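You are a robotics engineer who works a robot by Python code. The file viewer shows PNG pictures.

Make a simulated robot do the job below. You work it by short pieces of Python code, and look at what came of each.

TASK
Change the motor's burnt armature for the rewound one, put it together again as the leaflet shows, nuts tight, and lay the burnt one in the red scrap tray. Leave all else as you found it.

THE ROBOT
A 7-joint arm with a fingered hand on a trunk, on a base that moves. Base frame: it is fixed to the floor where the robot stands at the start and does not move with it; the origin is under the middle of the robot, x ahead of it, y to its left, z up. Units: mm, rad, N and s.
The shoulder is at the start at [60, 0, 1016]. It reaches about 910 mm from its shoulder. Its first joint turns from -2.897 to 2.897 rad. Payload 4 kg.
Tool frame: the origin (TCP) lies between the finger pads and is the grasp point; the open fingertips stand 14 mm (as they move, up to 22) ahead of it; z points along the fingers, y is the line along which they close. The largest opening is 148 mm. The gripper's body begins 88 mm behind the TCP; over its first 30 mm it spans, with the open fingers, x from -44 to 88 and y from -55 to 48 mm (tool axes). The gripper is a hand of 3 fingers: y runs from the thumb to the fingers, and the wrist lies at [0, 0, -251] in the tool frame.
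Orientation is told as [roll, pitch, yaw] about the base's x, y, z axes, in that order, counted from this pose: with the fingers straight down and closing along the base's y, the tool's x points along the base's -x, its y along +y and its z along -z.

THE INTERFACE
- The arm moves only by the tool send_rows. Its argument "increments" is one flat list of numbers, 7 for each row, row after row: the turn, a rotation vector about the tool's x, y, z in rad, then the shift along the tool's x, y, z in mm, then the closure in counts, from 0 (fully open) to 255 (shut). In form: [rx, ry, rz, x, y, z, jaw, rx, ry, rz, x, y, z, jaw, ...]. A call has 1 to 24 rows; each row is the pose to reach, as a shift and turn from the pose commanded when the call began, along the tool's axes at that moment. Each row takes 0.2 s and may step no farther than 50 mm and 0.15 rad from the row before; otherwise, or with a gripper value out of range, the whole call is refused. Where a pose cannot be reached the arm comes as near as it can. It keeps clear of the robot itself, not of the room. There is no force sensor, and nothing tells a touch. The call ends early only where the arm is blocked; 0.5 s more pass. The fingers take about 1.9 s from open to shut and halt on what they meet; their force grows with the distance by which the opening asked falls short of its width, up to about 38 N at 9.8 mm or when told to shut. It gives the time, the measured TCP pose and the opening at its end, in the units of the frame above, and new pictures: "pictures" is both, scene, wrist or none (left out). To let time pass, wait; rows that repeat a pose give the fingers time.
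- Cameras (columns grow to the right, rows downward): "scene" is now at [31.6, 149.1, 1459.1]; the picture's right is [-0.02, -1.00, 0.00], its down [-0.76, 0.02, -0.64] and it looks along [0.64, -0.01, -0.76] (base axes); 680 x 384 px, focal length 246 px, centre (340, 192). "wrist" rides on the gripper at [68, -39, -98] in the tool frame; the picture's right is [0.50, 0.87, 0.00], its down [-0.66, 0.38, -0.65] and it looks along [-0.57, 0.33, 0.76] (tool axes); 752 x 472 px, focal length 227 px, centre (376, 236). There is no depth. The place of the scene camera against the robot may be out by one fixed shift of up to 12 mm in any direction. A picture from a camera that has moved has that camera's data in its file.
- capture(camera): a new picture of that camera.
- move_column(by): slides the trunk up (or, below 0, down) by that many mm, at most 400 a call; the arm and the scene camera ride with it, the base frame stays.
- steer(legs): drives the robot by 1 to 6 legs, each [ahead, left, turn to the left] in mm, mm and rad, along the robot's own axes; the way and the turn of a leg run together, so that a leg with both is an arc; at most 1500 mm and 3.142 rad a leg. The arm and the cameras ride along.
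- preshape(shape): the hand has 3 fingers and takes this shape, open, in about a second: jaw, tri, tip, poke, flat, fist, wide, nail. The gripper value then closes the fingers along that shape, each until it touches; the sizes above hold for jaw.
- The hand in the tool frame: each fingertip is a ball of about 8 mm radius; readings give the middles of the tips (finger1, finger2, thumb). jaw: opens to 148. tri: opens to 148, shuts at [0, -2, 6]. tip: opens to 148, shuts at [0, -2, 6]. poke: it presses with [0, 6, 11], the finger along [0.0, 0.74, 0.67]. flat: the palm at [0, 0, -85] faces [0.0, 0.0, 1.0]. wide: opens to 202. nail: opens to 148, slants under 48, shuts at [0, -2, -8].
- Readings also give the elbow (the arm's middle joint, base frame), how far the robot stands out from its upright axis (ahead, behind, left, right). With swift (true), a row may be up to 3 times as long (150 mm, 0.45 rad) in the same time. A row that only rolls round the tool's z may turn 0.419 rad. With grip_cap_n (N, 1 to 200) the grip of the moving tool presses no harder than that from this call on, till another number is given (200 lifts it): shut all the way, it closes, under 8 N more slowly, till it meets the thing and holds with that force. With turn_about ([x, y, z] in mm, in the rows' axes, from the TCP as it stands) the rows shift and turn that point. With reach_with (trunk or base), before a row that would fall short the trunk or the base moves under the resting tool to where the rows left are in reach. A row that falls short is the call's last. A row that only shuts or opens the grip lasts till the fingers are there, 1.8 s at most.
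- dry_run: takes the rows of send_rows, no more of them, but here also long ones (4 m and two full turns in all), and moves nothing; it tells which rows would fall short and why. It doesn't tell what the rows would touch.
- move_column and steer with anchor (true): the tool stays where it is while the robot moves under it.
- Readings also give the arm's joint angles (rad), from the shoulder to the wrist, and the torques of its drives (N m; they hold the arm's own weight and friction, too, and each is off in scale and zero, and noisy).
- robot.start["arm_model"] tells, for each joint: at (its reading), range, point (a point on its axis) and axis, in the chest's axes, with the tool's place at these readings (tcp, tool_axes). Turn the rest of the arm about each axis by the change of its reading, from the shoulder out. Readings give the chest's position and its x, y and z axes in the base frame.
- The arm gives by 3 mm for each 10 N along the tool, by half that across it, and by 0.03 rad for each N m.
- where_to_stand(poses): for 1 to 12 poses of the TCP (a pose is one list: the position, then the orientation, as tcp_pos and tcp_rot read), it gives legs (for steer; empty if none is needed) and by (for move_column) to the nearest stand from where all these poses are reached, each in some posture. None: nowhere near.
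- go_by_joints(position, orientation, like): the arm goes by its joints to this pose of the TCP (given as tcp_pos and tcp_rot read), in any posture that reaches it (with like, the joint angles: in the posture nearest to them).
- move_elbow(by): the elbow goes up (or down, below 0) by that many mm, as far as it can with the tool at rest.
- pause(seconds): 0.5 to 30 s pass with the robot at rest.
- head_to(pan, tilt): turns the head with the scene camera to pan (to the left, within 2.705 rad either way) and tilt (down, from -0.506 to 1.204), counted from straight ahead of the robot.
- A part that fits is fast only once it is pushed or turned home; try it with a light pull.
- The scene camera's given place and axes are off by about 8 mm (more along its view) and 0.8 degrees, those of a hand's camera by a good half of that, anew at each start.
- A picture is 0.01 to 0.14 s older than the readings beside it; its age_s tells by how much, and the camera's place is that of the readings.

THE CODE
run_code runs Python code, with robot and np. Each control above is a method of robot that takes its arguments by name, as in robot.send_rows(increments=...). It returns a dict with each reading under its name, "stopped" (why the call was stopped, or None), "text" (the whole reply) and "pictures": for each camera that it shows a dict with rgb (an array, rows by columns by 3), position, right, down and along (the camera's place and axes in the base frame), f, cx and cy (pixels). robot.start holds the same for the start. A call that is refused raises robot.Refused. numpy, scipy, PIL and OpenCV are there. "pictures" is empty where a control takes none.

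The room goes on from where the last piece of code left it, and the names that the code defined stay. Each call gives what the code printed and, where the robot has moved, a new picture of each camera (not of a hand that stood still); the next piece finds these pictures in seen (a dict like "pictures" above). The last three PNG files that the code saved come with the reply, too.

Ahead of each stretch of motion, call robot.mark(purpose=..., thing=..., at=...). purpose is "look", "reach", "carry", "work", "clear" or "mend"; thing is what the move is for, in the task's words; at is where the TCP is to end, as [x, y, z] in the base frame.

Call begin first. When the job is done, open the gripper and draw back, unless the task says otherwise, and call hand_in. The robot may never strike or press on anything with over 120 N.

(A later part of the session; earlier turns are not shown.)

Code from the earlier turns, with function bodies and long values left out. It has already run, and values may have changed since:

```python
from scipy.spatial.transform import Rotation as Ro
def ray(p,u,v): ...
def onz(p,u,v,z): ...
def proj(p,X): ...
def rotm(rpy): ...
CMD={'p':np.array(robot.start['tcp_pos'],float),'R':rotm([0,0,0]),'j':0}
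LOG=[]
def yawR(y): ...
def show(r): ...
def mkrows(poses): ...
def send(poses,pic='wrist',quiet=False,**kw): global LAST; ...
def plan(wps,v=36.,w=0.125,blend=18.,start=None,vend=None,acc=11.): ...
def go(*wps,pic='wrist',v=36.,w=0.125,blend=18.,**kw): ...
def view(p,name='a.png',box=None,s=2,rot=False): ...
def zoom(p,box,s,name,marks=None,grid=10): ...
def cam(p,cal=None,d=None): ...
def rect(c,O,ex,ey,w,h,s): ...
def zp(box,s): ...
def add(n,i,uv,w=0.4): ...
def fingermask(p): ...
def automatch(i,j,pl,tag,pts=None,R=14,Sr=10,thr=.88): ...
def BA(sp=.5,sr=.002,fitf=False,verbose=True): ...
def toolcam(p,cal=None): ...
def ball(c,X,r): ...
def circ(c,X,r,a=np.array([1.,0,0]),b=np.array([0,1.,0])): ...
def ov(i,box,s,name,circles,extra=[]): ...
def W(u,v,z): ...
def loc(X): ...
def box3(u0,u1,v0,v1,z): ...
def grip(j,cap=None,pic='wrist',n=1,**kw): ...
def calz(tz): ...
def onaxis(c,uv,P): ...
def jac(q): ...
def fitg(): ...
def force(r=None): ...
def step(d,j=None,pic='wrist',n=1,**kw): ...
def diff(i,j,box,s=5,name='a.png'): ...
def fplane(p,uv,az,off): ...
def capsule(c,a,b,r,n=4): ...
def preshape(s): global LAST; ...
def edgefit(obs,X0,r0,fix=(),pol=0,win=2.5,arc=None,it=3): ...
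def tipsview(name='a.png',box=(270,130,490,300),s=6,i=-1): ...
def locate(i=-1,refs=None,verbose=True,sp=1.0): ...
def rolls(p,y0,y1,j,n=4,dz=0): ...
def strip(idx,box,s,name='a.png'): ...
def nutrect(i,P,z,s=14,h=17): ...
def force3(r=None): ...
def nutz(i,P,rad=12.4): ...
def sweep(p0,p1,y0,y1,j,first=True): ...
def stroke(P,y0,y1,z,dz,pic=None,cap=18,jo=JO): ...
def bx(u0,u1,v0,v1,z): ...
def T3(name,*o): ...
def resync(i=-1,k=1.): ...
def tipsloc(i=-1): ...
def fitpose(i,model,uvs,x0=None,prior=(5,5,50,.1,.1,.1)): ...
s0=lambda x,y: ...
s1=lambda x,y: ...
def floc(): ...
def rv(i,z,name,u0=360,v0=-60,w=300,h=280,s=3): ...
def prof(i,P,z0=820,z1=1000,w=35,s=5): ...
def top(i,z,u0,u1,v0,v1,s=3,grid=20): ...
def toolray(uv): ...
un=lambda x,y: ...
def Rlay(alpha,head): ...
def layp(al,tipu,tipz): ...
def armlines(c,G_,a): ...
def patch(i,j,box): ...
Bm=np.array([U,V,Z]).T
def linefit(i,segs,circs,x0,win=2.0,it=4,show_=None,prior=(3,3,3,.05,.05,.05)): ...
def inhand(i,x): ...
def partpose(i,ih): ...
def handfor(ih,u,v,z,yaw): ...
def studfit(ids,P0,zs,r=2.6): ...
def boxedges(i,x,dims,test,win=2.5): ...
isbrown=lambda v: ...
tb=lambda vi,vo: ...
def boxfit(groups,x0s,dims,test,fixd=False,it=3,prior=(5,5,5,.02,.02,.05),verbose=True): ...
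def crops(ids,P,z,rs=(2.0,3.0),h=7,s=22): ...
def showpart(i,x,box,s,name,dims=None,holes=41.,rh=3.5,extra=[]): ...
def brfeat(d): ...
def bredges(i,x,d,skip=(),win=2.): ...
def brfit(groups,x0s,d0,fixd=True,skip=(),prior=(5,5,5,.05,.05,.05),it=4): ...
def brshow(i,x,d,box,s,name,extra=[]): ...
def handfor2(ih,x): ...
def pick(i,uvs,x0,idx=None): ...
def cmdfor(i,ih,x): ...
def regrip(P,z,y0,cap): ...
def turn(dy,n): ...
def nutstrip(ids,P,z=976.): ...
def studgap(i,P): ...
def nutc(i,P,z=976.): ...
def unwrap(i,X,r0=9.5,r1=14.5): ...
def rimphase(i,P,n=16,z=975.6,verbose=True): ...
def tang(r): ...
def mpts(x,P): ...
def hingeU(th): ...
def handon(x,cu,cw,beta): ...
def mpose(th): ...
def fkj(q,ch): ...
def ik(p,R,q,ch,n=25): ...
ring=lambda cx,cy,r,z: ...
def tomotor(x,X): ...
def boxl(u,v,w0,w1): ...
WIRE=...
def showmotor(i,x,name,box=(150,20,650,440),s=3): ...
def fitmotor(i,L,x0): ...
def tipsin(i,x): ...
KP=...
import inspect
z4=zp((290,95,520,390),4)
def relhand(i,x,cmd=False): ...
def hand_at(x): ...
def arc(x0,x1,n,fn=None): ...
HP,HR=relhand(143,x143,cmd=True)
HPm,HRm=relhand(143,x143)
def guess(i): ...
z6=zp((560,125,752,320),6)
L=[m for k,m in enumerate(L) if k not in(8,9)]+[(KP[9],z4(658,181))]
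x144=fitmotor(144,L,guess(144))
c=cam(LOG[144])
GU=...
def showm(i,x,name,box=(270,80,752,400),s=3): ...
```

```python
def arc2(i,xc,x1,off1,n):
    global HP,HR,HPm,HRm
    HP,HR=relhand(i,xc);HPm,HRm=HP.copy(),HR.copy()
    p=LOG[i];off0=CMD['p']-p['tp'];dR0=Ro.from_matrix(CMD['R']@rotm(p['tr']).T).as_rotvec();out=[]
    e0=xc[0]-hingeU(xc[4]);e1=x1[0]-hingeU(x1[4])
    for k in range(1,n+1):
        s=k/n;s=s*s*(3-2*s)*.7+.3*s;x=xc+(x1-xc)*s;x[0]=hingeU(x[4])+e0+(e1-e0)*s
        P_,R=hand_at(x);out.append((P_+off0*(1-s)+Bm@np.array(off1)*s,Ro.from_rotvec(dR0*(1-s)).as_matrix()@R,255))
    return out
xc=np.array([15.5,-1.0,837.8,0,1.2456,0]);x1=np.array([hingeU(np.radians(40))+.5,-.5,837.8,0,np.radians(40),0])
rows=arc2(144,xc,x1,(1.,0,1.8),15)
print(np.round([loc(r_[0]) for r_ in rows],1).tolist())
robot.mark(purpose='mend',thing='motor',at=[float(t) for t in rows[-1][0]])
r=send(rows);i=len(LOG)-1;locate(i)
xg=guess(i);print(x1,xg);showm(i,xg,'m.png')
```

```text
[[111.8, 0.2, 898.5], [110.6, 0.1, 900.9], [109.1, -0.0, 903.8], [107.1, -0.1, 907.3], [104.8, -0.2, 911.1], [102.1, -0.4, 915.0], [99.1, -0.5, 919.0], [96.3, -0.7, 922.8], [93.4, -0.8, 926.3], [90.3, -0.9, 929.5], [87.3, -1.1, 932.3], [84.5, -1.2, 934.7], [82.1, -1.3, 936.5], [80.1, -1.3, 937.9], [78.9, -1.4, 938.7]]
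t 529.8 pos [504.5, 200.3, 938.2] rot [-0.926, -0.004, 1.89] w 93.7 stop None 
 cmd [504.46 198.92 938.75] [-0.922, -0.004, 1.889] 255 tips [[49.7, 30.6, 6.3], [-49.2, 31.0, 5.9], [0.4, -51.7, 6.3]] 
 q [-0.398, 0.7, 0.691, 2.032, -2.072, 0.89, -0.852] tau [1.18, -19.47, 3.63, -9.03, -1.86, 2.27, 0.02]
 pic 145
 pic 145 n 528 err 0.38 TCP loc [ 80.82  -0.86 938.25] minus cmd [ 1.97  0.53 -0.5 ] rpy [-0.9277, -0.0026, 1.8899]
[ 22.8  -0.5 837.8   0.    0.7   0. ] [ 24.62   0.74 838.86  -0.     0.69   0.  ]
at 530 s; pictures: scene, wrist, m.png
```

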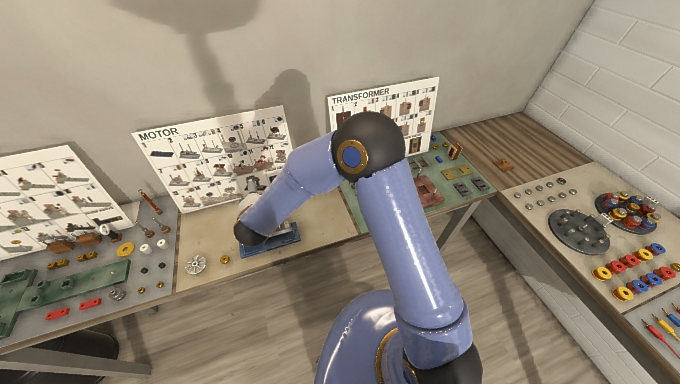

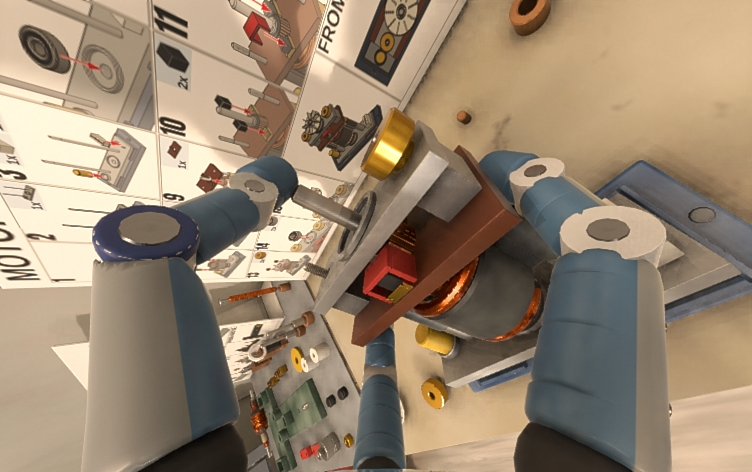

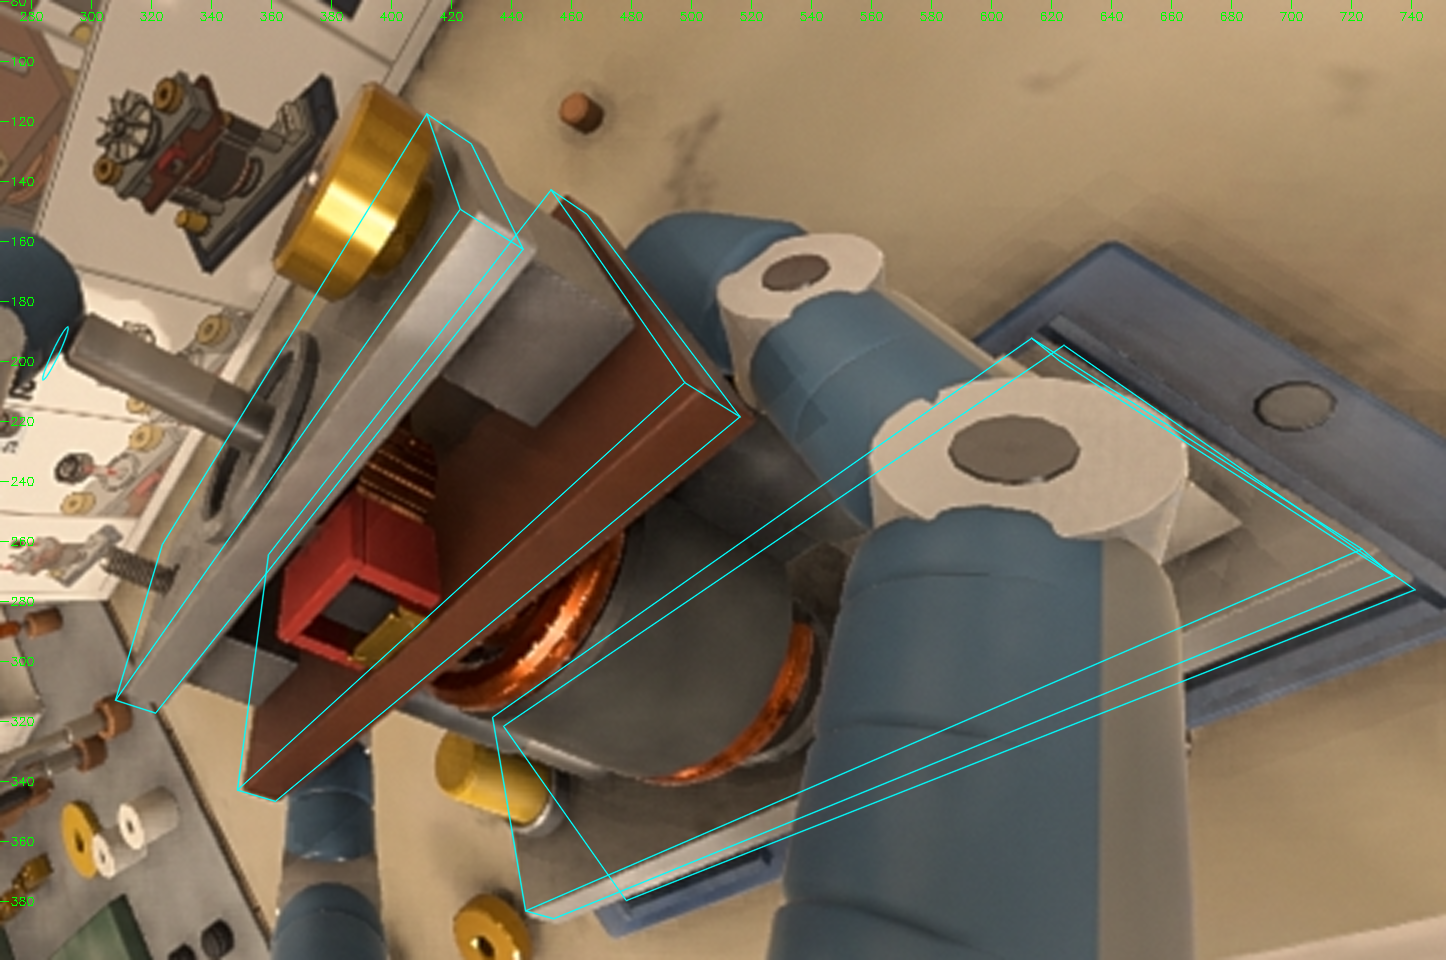

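```python
zoom(LOG[145],(290,95,520,390),4,'m.png',None,grid=10)
zoom(LOG[145],(560,150,752,345),6,'b.png',None,grid=10)
```

```text
at 530 s; pictures: m.png, b.png
```

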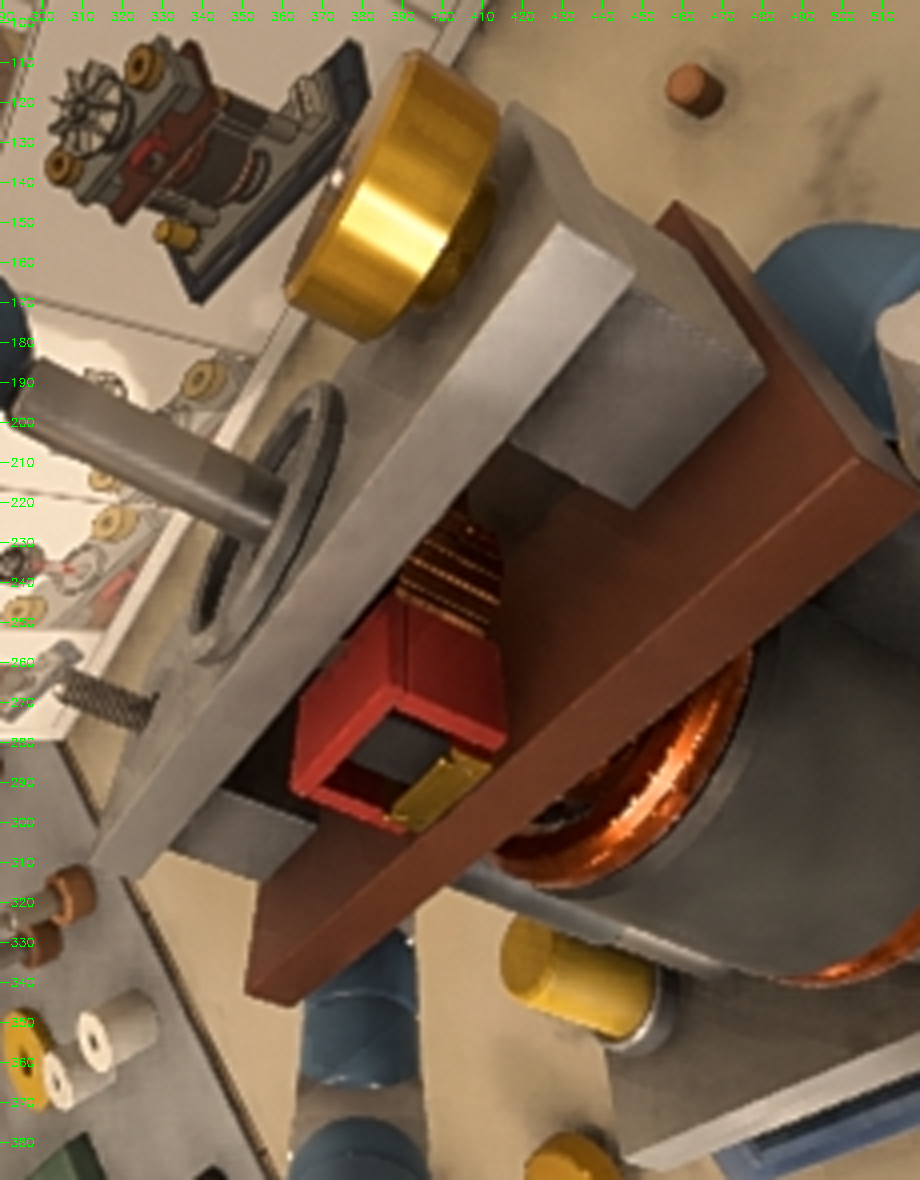

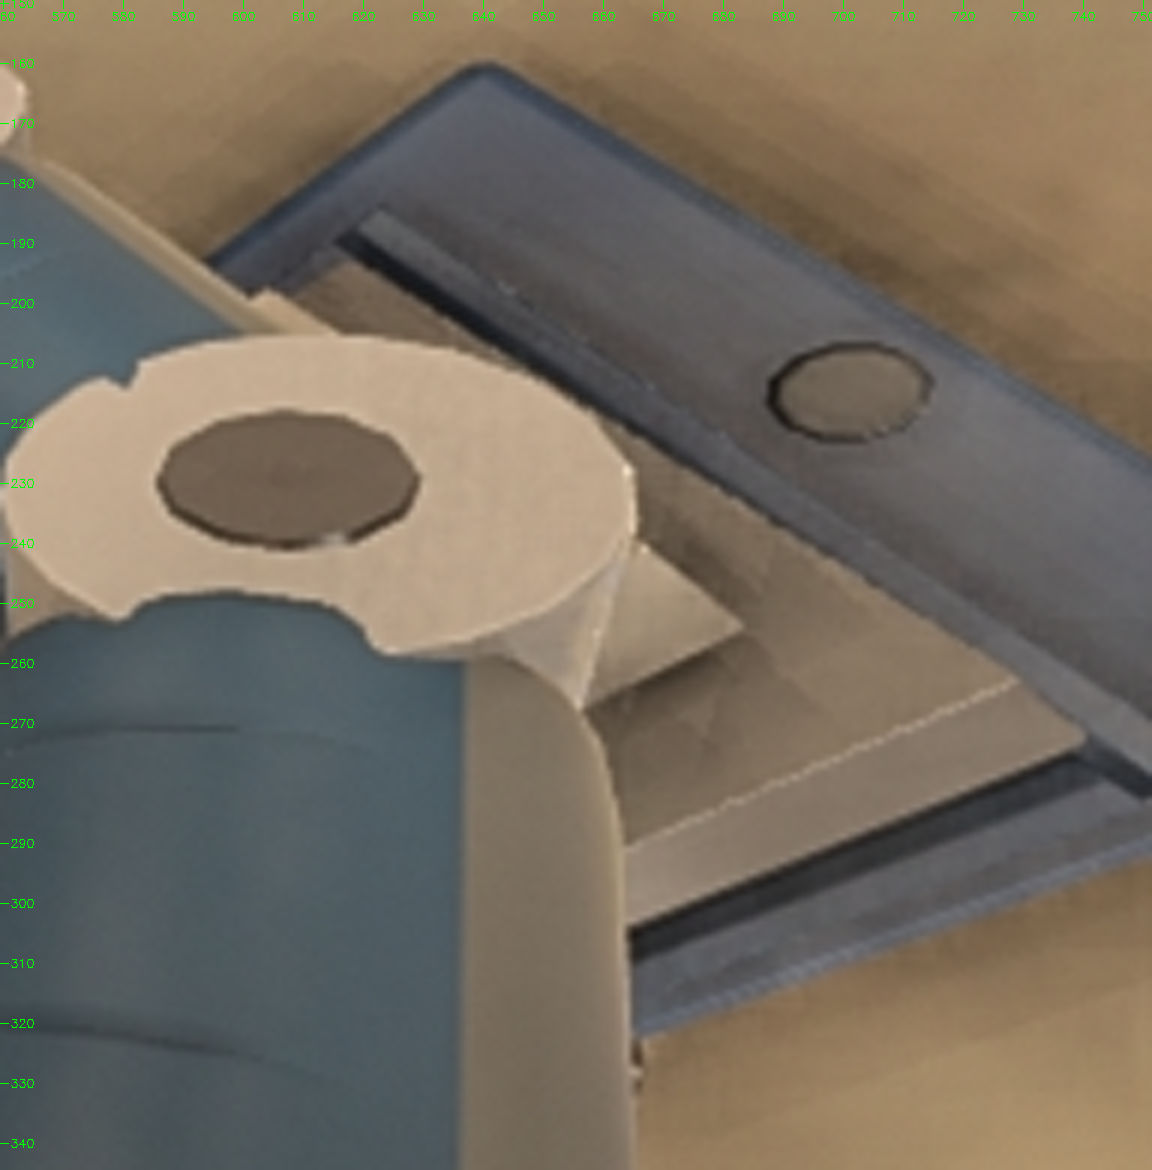

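```python
z6=zp((560,150,752,345),6)
L=list(zip(KP[:8],[z4(*p) for p in [(559,222),(636,270),(89,864),(137,881),(857,457),(926,497),(243,991),(292,1008)]]))
L+=[(KP[8],z4(676,201)),(KP[10],z4(626,1160)),((-26,-75.5,847),z6(1019,680)),((-26,-75.5,838),z6(1089,740)),((19.9,-51.9,962.7),z4(513,101)),((26,-75.5,847),z6(345,256))]
x145=fitmotor(145,L,guess(145));c=cam(LOG[145])
print(np.round(proj(c,mpts(x145,[m[0] for m in L]))-[m[1] for m in L],1).tolist())
print(tipsin(145,x145),np.degrees(x145[4]),hingeU(x145[4]))
for p in [(357,232),(382,208),(335,240),(1150,777),(1103,778),(632,962),(642,1000)]: print(p,loc(onz(c,z6(*p),843.3)))
showm(145,x145,'m.png',(560,150,752,345),6)
```

```text
motor [ 22.74   0.13 837.59] [0.0004, 0.7052, -0.0007] err 1.68
[[-0.5, -0.7], [0.9, 0.7], [-0.3, 1.3], [0.9, 1.5], [-0.9, -1.7], [0.1, -0.2], [1.3, -0.1], [1.6, -0.5], [-1.1, -1.3], [0.8, -0.6], [0.1, 1.6], [-1.1, 0.8], [-1.1, -1.6], [0.8, 1.6]]
[[  13.29  -50.58  922.08]
 [  12.68   48.31  921.78]
 [   8.06   -1.4  1004.28]] 40.406152936063854 22.243740509077174
Traceback (most recent call last):
  File "code180", line 7, in <module>
    for p in [(357,232),(382,208),(335,240),(1150,777),(1103,778),(632,962),(642,1000)]: print(p,loc(onz(c,z6(*p),843.3)))
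                                                                                                     ~~~^^^^^^^^^^^^^^^^
TypeError: onz() missing 1 required positional argument: 'z'
at 530 s; pictures: none, as the robot has not moved
```

```python
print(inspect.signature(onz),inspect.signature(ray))
for p in [(357,232),(382,208),(335,240),(1150,777),(1103,778),(632,962),(642,1000)]: print(p,loc(onz(c,*z6(*p),843.3)))
showm(145,x145,'m.png',(560,150,752,345),6)
```

```text
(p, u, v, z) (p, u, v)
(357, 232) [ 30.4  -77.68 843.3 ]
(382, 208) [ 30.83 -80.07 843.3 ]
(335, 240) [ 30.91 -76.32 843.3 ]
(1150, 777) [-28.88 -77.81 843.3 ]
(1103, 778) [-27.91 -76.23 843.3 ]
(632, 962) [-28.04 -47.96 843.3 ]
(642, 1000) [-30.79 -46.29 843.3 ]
at 530 s; pictures: m.png
```

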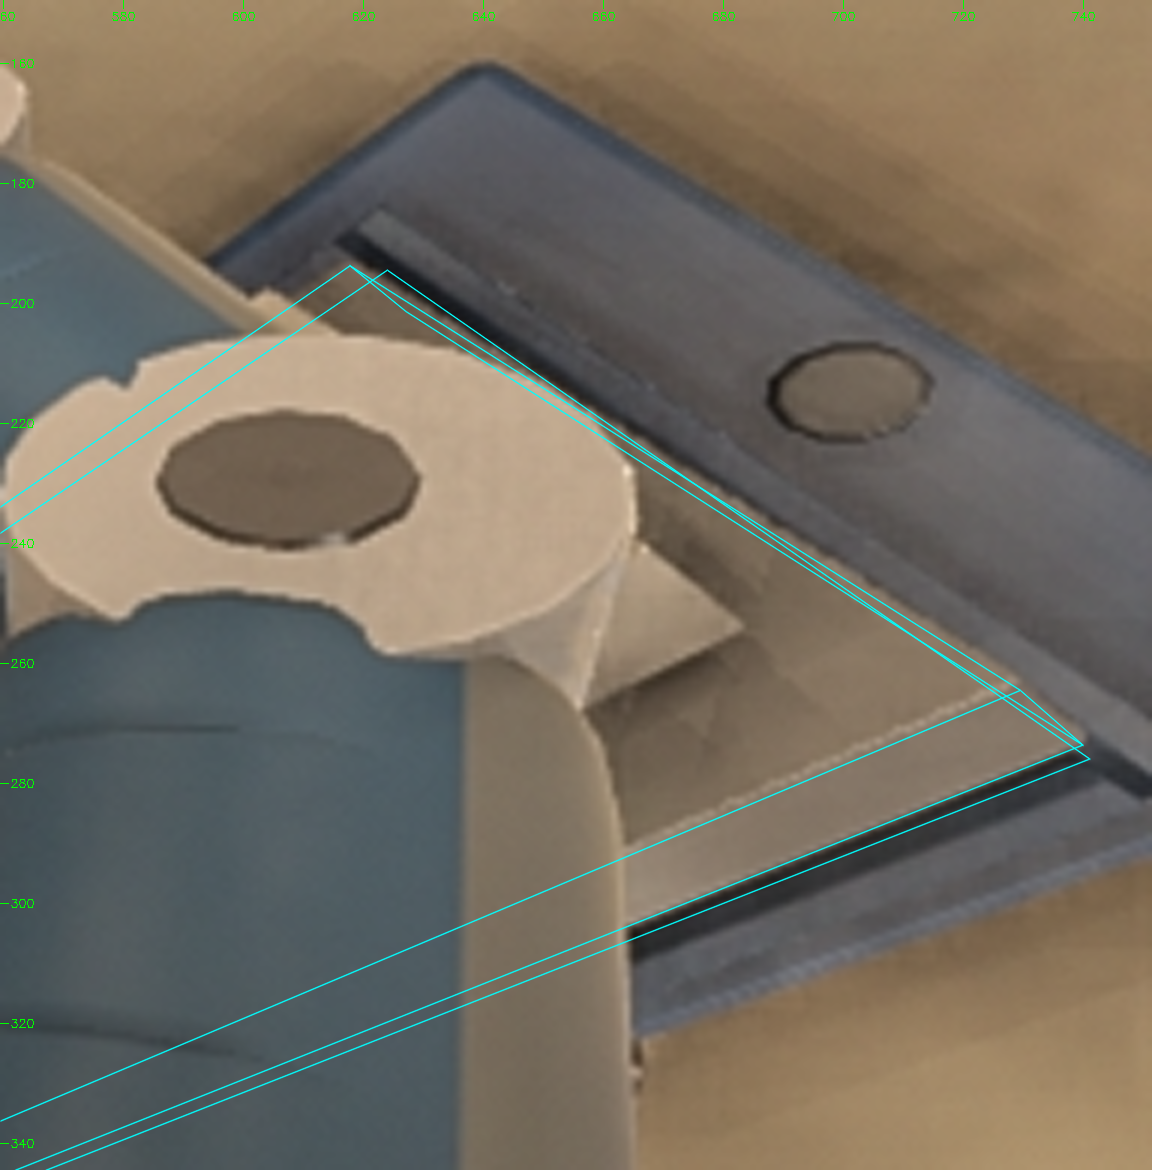

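```python
xc=x145.copy();xc[[3,5]]=0
x1=np.array([hingeU(np.radians(10))+1.0,0,837.6,0,np.radians(10),0])
rows=arc2(145,xc,x1,(1.,0,1.0),15)
print(np.round([loc(r_[0]) for r_ in rows],1).tolist())
robot.mark(purpose='mend',thing='motor',at=[float(t) for t in rows[-1][0]])
r=send(rows);i=len(LOG)-1;locate(i)
xg=guess(i);print(x1,xg);showm(i,xg,'m.png')
zoom(LOG[i],(290,95,520,390),4,'a.png',None,grid=10)
zoom(LOG[i],(560,170,752,365),6,'b.png',None,grid=10)
```

```text
[[77.5, -1.4, 939.6], [75.3, -1.3, 940.9], [72.5, -1.2, 942.5], [69.0, -1.2, 944.3], [65.0, -1.1, 946.2], [60.5, -1.0, 948.0], [55.8, -0.9, 949.6], [50.9, -0.8, 951.0], [46.1, -0.7, 952.1], [41.3, -0.6, 952.9], [36.9, -0.5, 953.5], [33.0, -0.4, 953.8], [29.7, -0.3, 954.0], [27.1, -0.3, 954.0], [25.5, -0.2, 954.0]]
t 533.4 pos [454.7, 184.1, 952.6] rot [-1.455, -0.002, 1.899] w 91.0 stop None 
 cmd [453.43 183.29 954.01] [-1.457, -0.003, 1.892] 255 tips [[48.7, 33.0, 7.0], [-46.5, 32.4, 6.1], [0.5, -49.0, 5.8]] 
 q [-0.641, 0.885, 0.545, 2.255, -2.47, 1.656, -0.368] tau [0.69, -20.16, 2.9, -5.65, -1.49, 4.23, 0.02]
 pic 146
 pic 146 n 516 err 0.33 TCP loc [ 28.33   0.07 955.54] minus cmd [2.83 0.29 1.54] rpy [-1.455, -0.0019, 1.8956]
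[ 26.62   0.   837.6    0.     0.17   0.  ] [ 28.88   0.23 837.19  -0.     0.18   0.01]
at 533 s; pictures: scene, wrist, m.png, a.png, b.png
```

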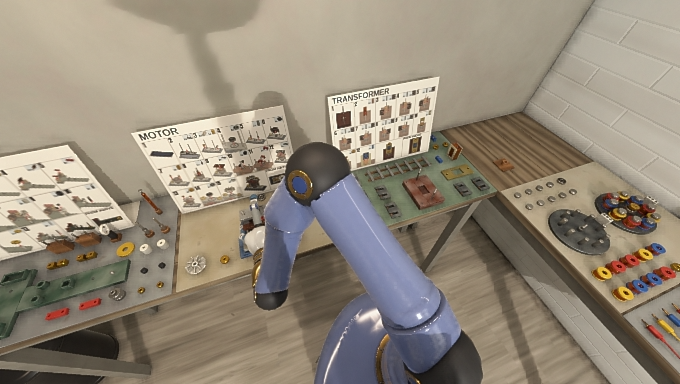

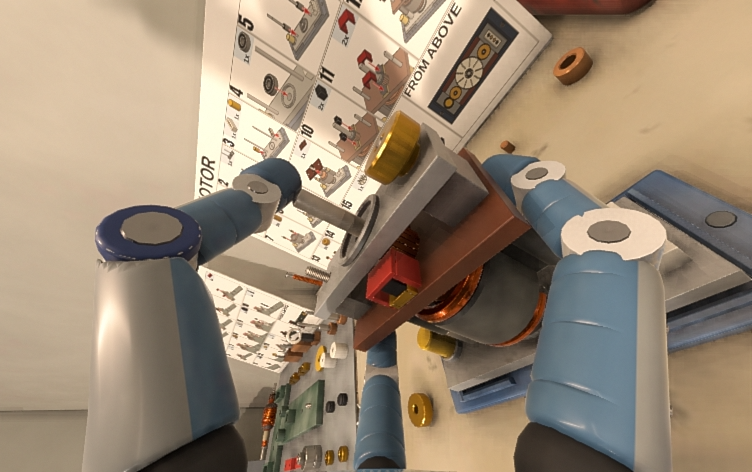

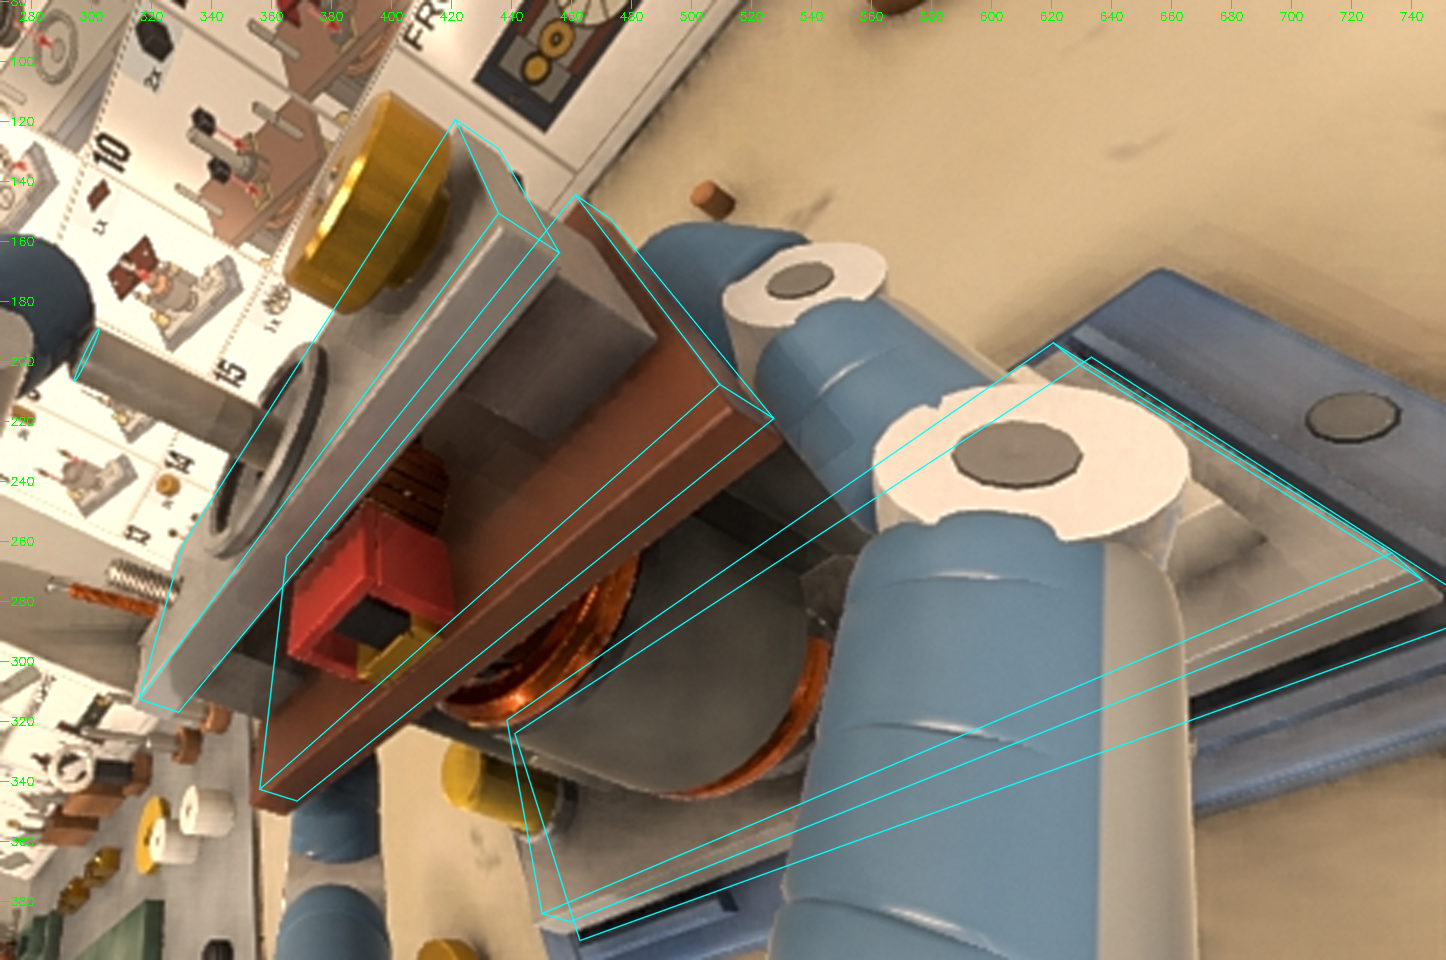

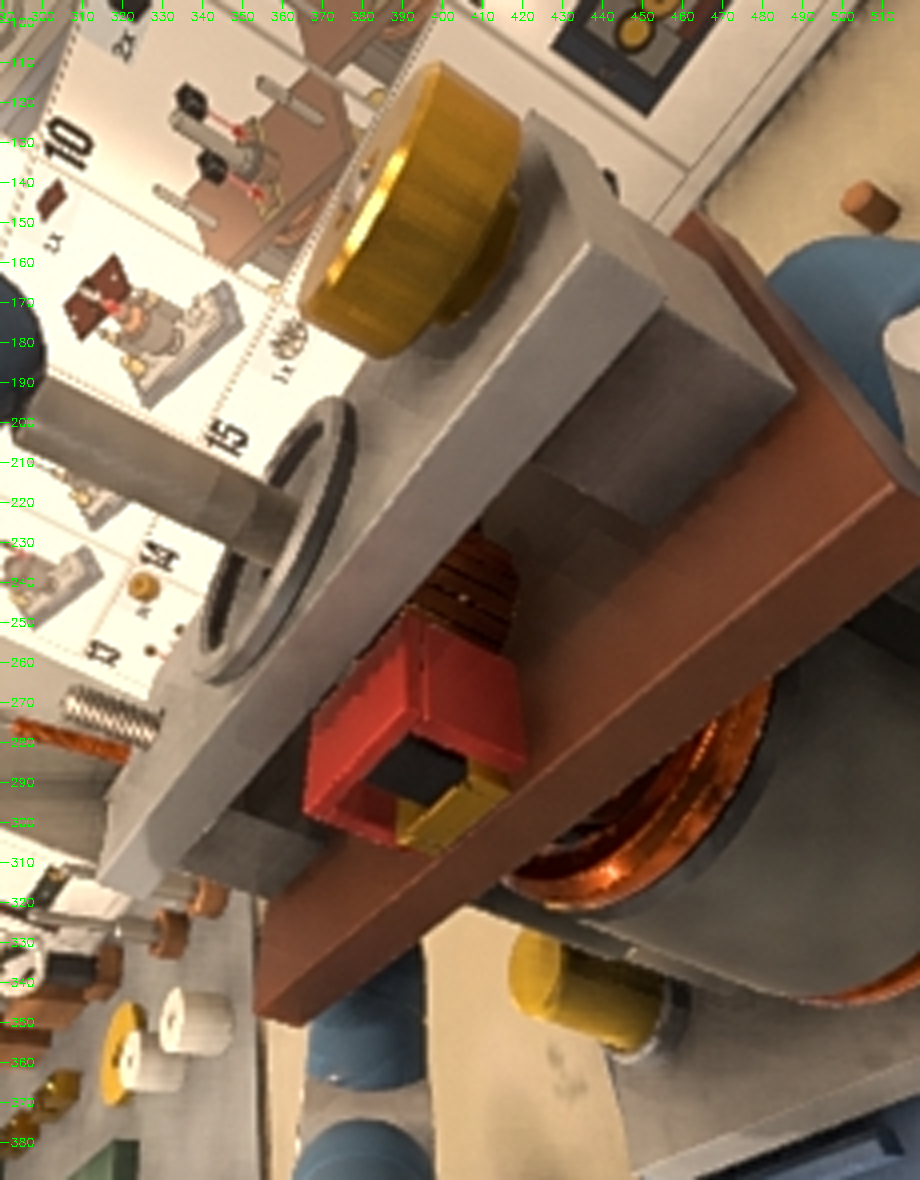

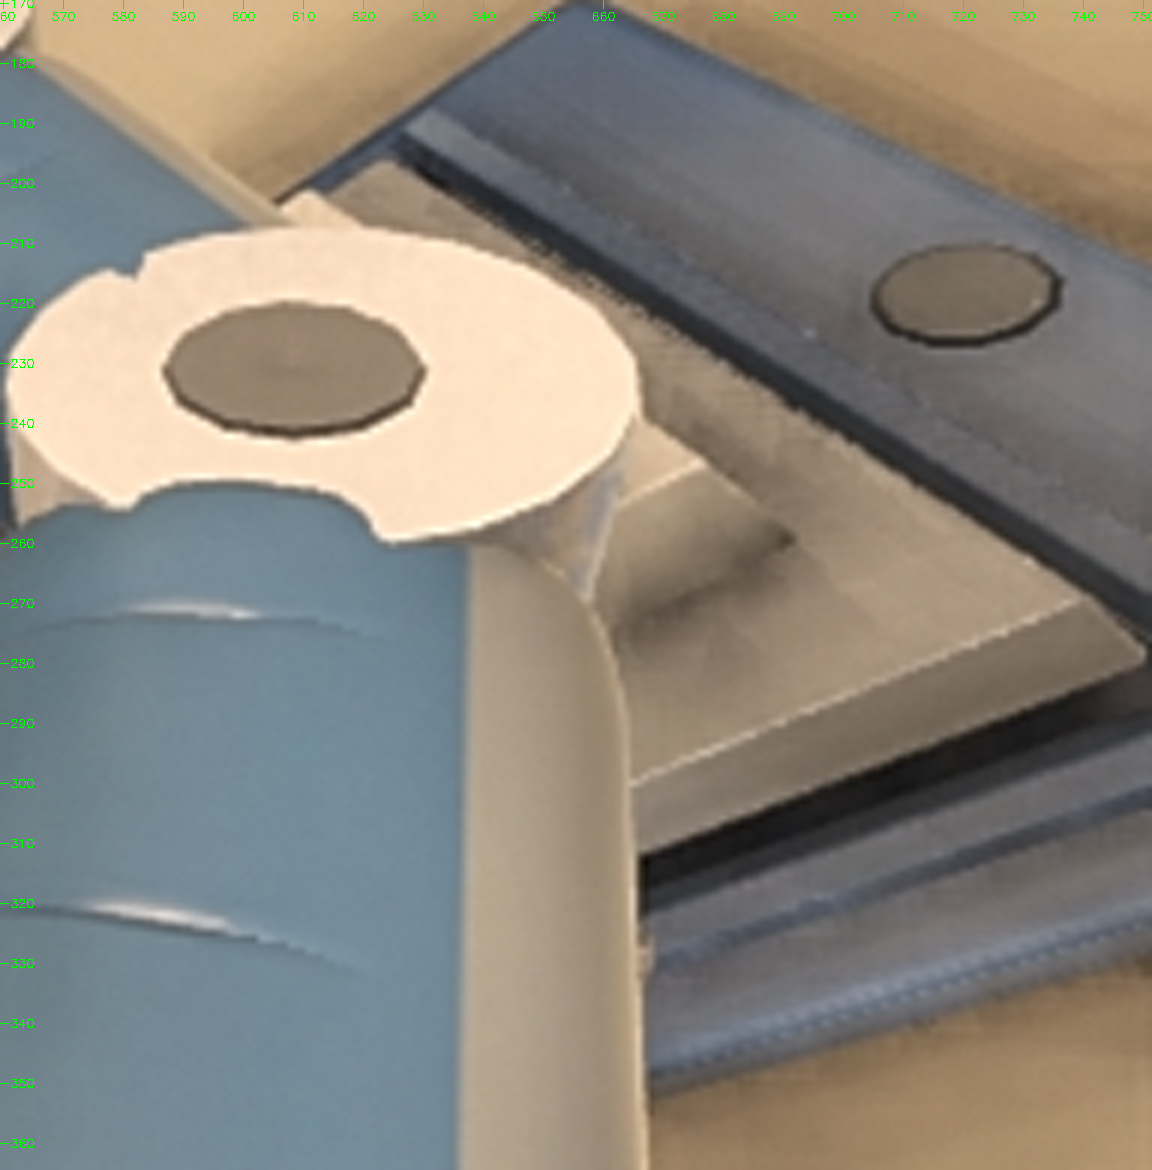

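```python
z6=zp((560,170,752,365),6)
L=list(zip([KP[k] for k in(0,1,2,3,4,6,7)],[z4(*p) for p in [(589,243),(665,293),(97,879),(143,898),(893,484),(257,1012),(303,1027)]]))
L+=[(KP[8],z4(694,211)),(KP[10],z4(636,1174)),((-26,-75.5,847),z6(1084,594)),((-26,-75.5,838),z6(1150,656)),((19.9,-51.9,962.7),z4(531,112)),((26,-75.5,847),z6(386,159))]
x146=fitmotor(146,L,guess(146));c=cam(LOG[146])
print(np.round(proj(c,mpts(x146,[m[0] for m in L]))-[m[1] for m in L],1).tolist())
print(tipsin(146,x146),np.degrees(x146[4]),hingeU(x146[4]))
print('front edge',[loc(p) for p in mpts(x146,[(-26,-75.5,838),(-26,75.5,838)])])
for p in [(403,127),(432,106),(1150,727),(645,918),(1150,785),(645,965)]: print(p,loc(onz(c,*z6(*p),843.3)))
showm(146,x146,'m.png',(420,330,560,430),8)
```

```text
motor [ 26.46   0.65 838.03] [0.0007, 0.1747, 0.0013] err 2.26
[[-0.7, -0.7], [1.1, 0.3], [-0.1, 2.0], [1.7, 1.7], [-0.9, -1.7], [0.6, -0.6], [1.7, -0.6], [-1.0, -1.2], [0.9, -0.7], [0.1, 2.3], [-0.8, 1.0], [-0.9, -1.8], [-0.1, 0.8]]
[[  16.57  -49.13  921.51]
 [  15.18   46.06  922.08]
 [  10.31   -0.99 1003.31]] 10.012036516612884 25.617282014384745
front edge [array([-24.65, -74.92, 847.  ]), array([-24.83,  76.08, 847.13])]
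(403, 127) [ 32.  -78.  843.3]
(432, 106) [ 32.1  -80.37 843.3 ]
(1150, 727) [-27.01 -72.58 843.3 ]
(645, 918) [-27.59 -46.71 843.3 ]
(1150, 785) [-29.7 -70.2 843.3]
(645, 965) [-30.14 -44.62 843.3 ]
at 533 s; pictures: m.png
```

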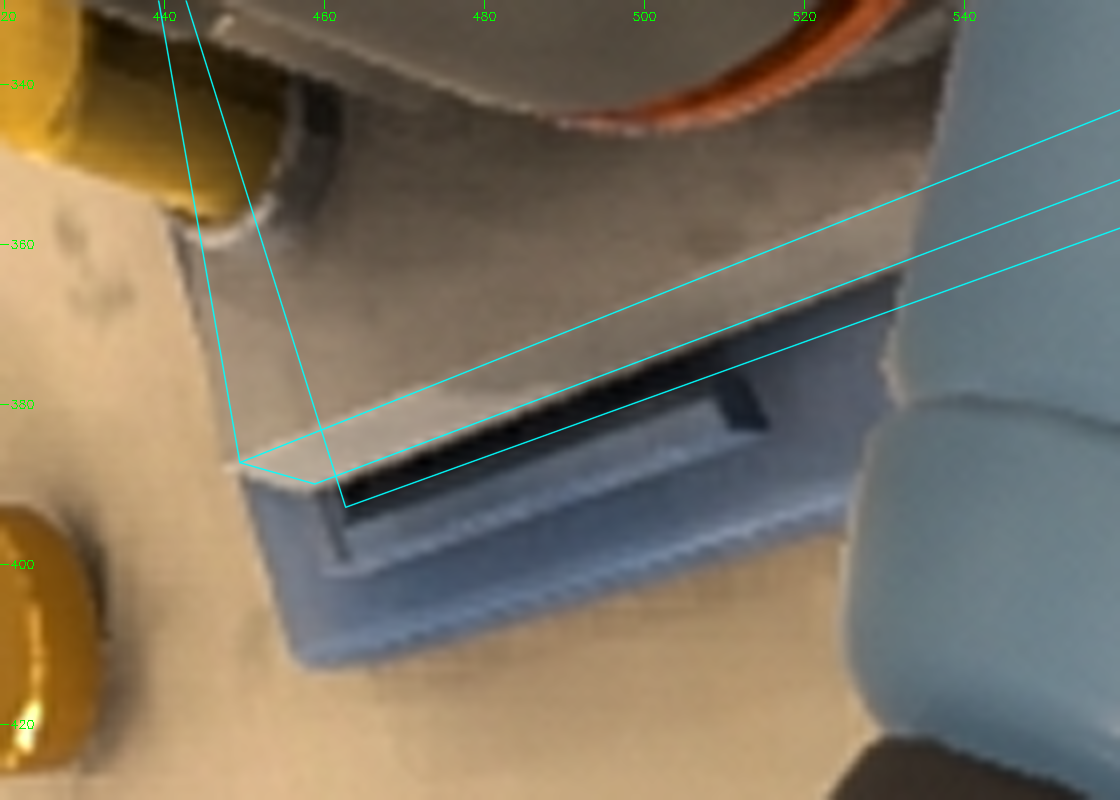

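```python
xc=x146.copy();xc[:3]-=Bm.T@LOG[146]['d'][:3];print(xc)
x1=xc.copy();x1[4]=-0.004;x1[0]+=.3;x1[2]-=.8
rows=arc2(146,xc,x1,(-.5,0,0.),9)
print(np.round([loc(r_[0]) for r_ in rows],1).tolist())
robot.mark(purpose='mend',thing='motor',at=[float(t) for t in rows[-1][0]])
r=send(rows);i=len(LOG)-1;locate(i)
x0=np.array([26.3,.3,838,0,0,0]);showm(i,x0,'m.png',box=(270,80,752,440))
zoom(LOG[i],(560,170,752,365),6,'b.png',None,grid=10)
```

```text
[ 25.09   0.72 835.08   0.     0.17   0.  ]
[[24.4, -0.2, 953.9], [22.4, -0.2, 953.7], [19.9, -0.1, 953.3], [17.1, -0.1, 952.9], [14.2, -0.0, 952.3], [11.3, 0.0, 951.7], [8.9, 0.1, 951.1], [7.0, 0.1, 950.6], [5.8, 0.1, 950.3]]
t 535.5 pos [436.6, 177.7, 950.5] rot [-1.638, 0.0, 1.901] w 89.3 stop None 
 cmd [434.65 177.46 950.26] [-1.634, -0.0, 1.899] 255 tips [[46.9, 31.7, 5.0], [-46.2, 31.0, 5.4], [-0.6, -50.0, 6.3]] 
 q [-0.895, 0.97, 0.298, 2.236, -2.424, 1.834, -0.155] tau [-0.76, -17.13, 2.06, -2.18, -0.48, 2.38, -0.05]
 pic 147
 pic 147 n 515 err 0.37 TCP loc [  9.31  -0.21 952.99] minus cmd [ 3.48 -0.34  2.73] rpy [-1.6392, -0.0004, 1.9027]
at 536 s; pictures: scene, wrist, m.png, b.png
```

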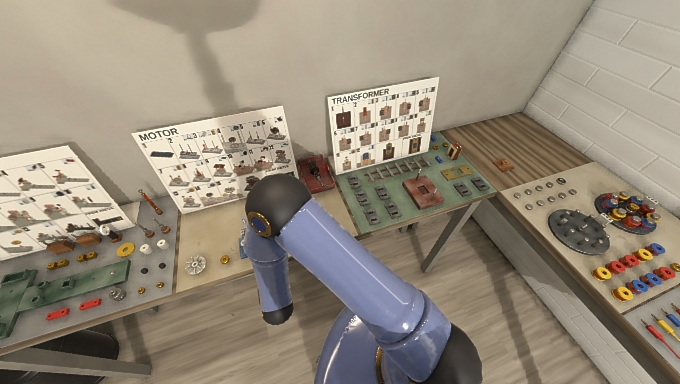

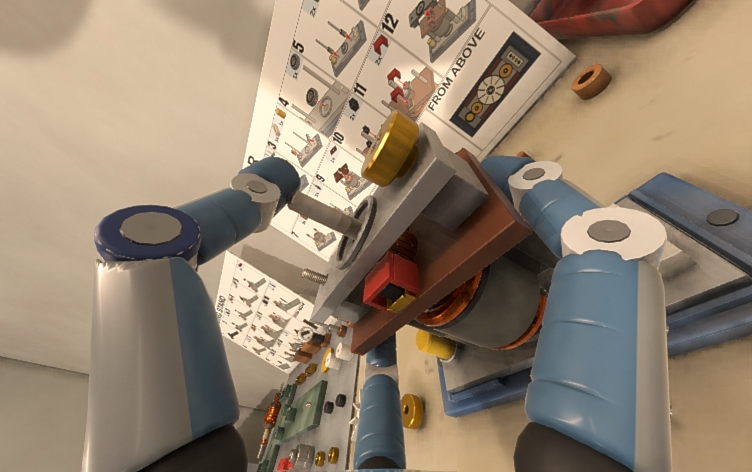

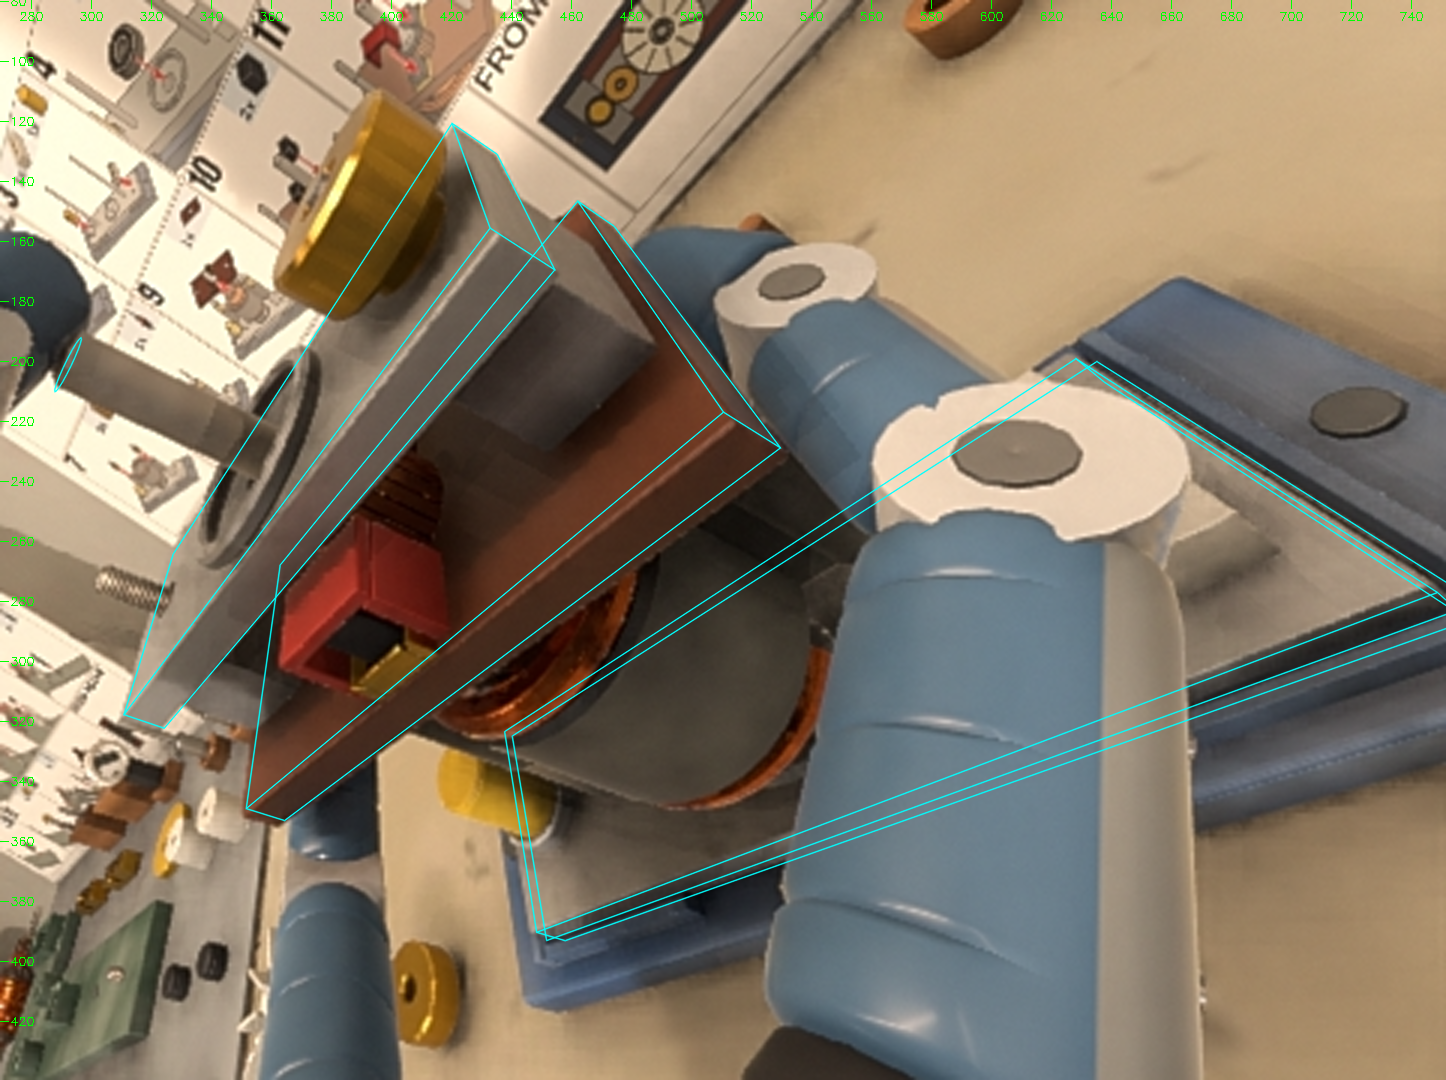

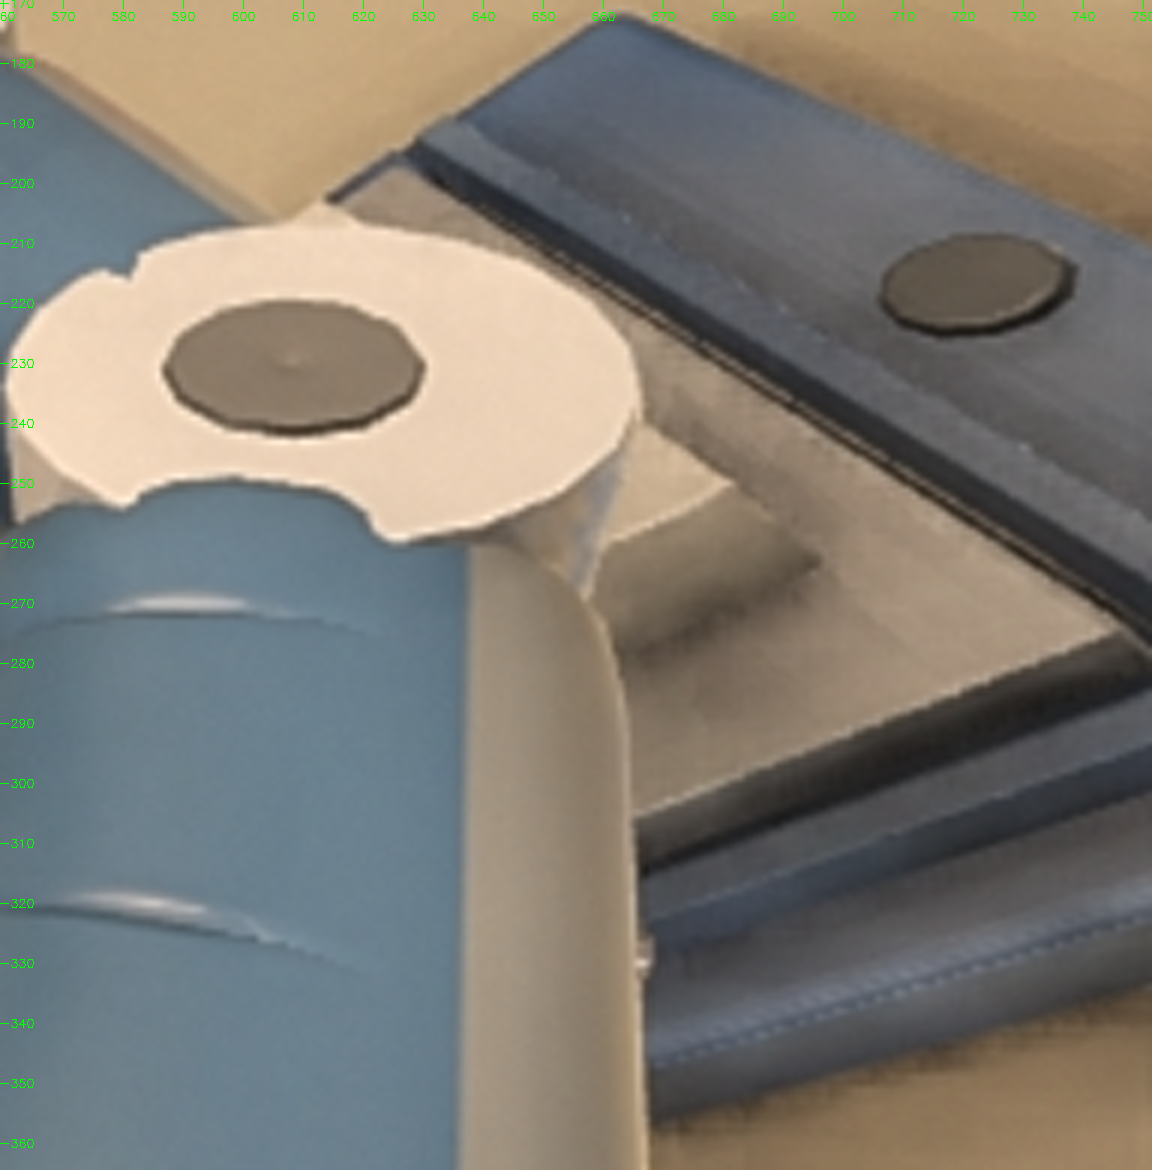

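```python
robot.mark(purpose='clear',thing='motor',at=[float(t) for t in CMD['p']])
r=grip(8);i=len(LOG)-1;locate(i);print(tipsin(i,x0));showm(i,x0,'m.png',box=(200,80,752,440))
```

```text
t 536.9 pos [434.0, 178.1, 951.4] rot [-1.634, 0.002, 1.9] w 143.1 stop None 
 cmd [434.65 177.46 950.26] [-1.634, -0.0, 1.899] 8 tips [[68.7, 39.3, 5.5], [-69.1, 40.3, 5.8], [-0.5, -80.3, 5.9]] 
 q [-0.894, 0.967, 0.304, 2.241, -2.421, 1.831, -0.161] tau [0.18, -14.2, 1.22, -1.38, -0.16, 1.06, -0.05]
 pic 148
 pic 148 n 532 err 0.36 TCP loc [  7.99   0.28 953.91] minus cmd [2.16 0.15 3.65] rpy [-1.6343, 0.0012, 1.901]
[[  16.44  -68.67  915.12]
 [  15.27   69.12  913.98]
 [   8.48    0.59 1034.42]]
at 537 s; pictures: scene, wrist, m.png
```

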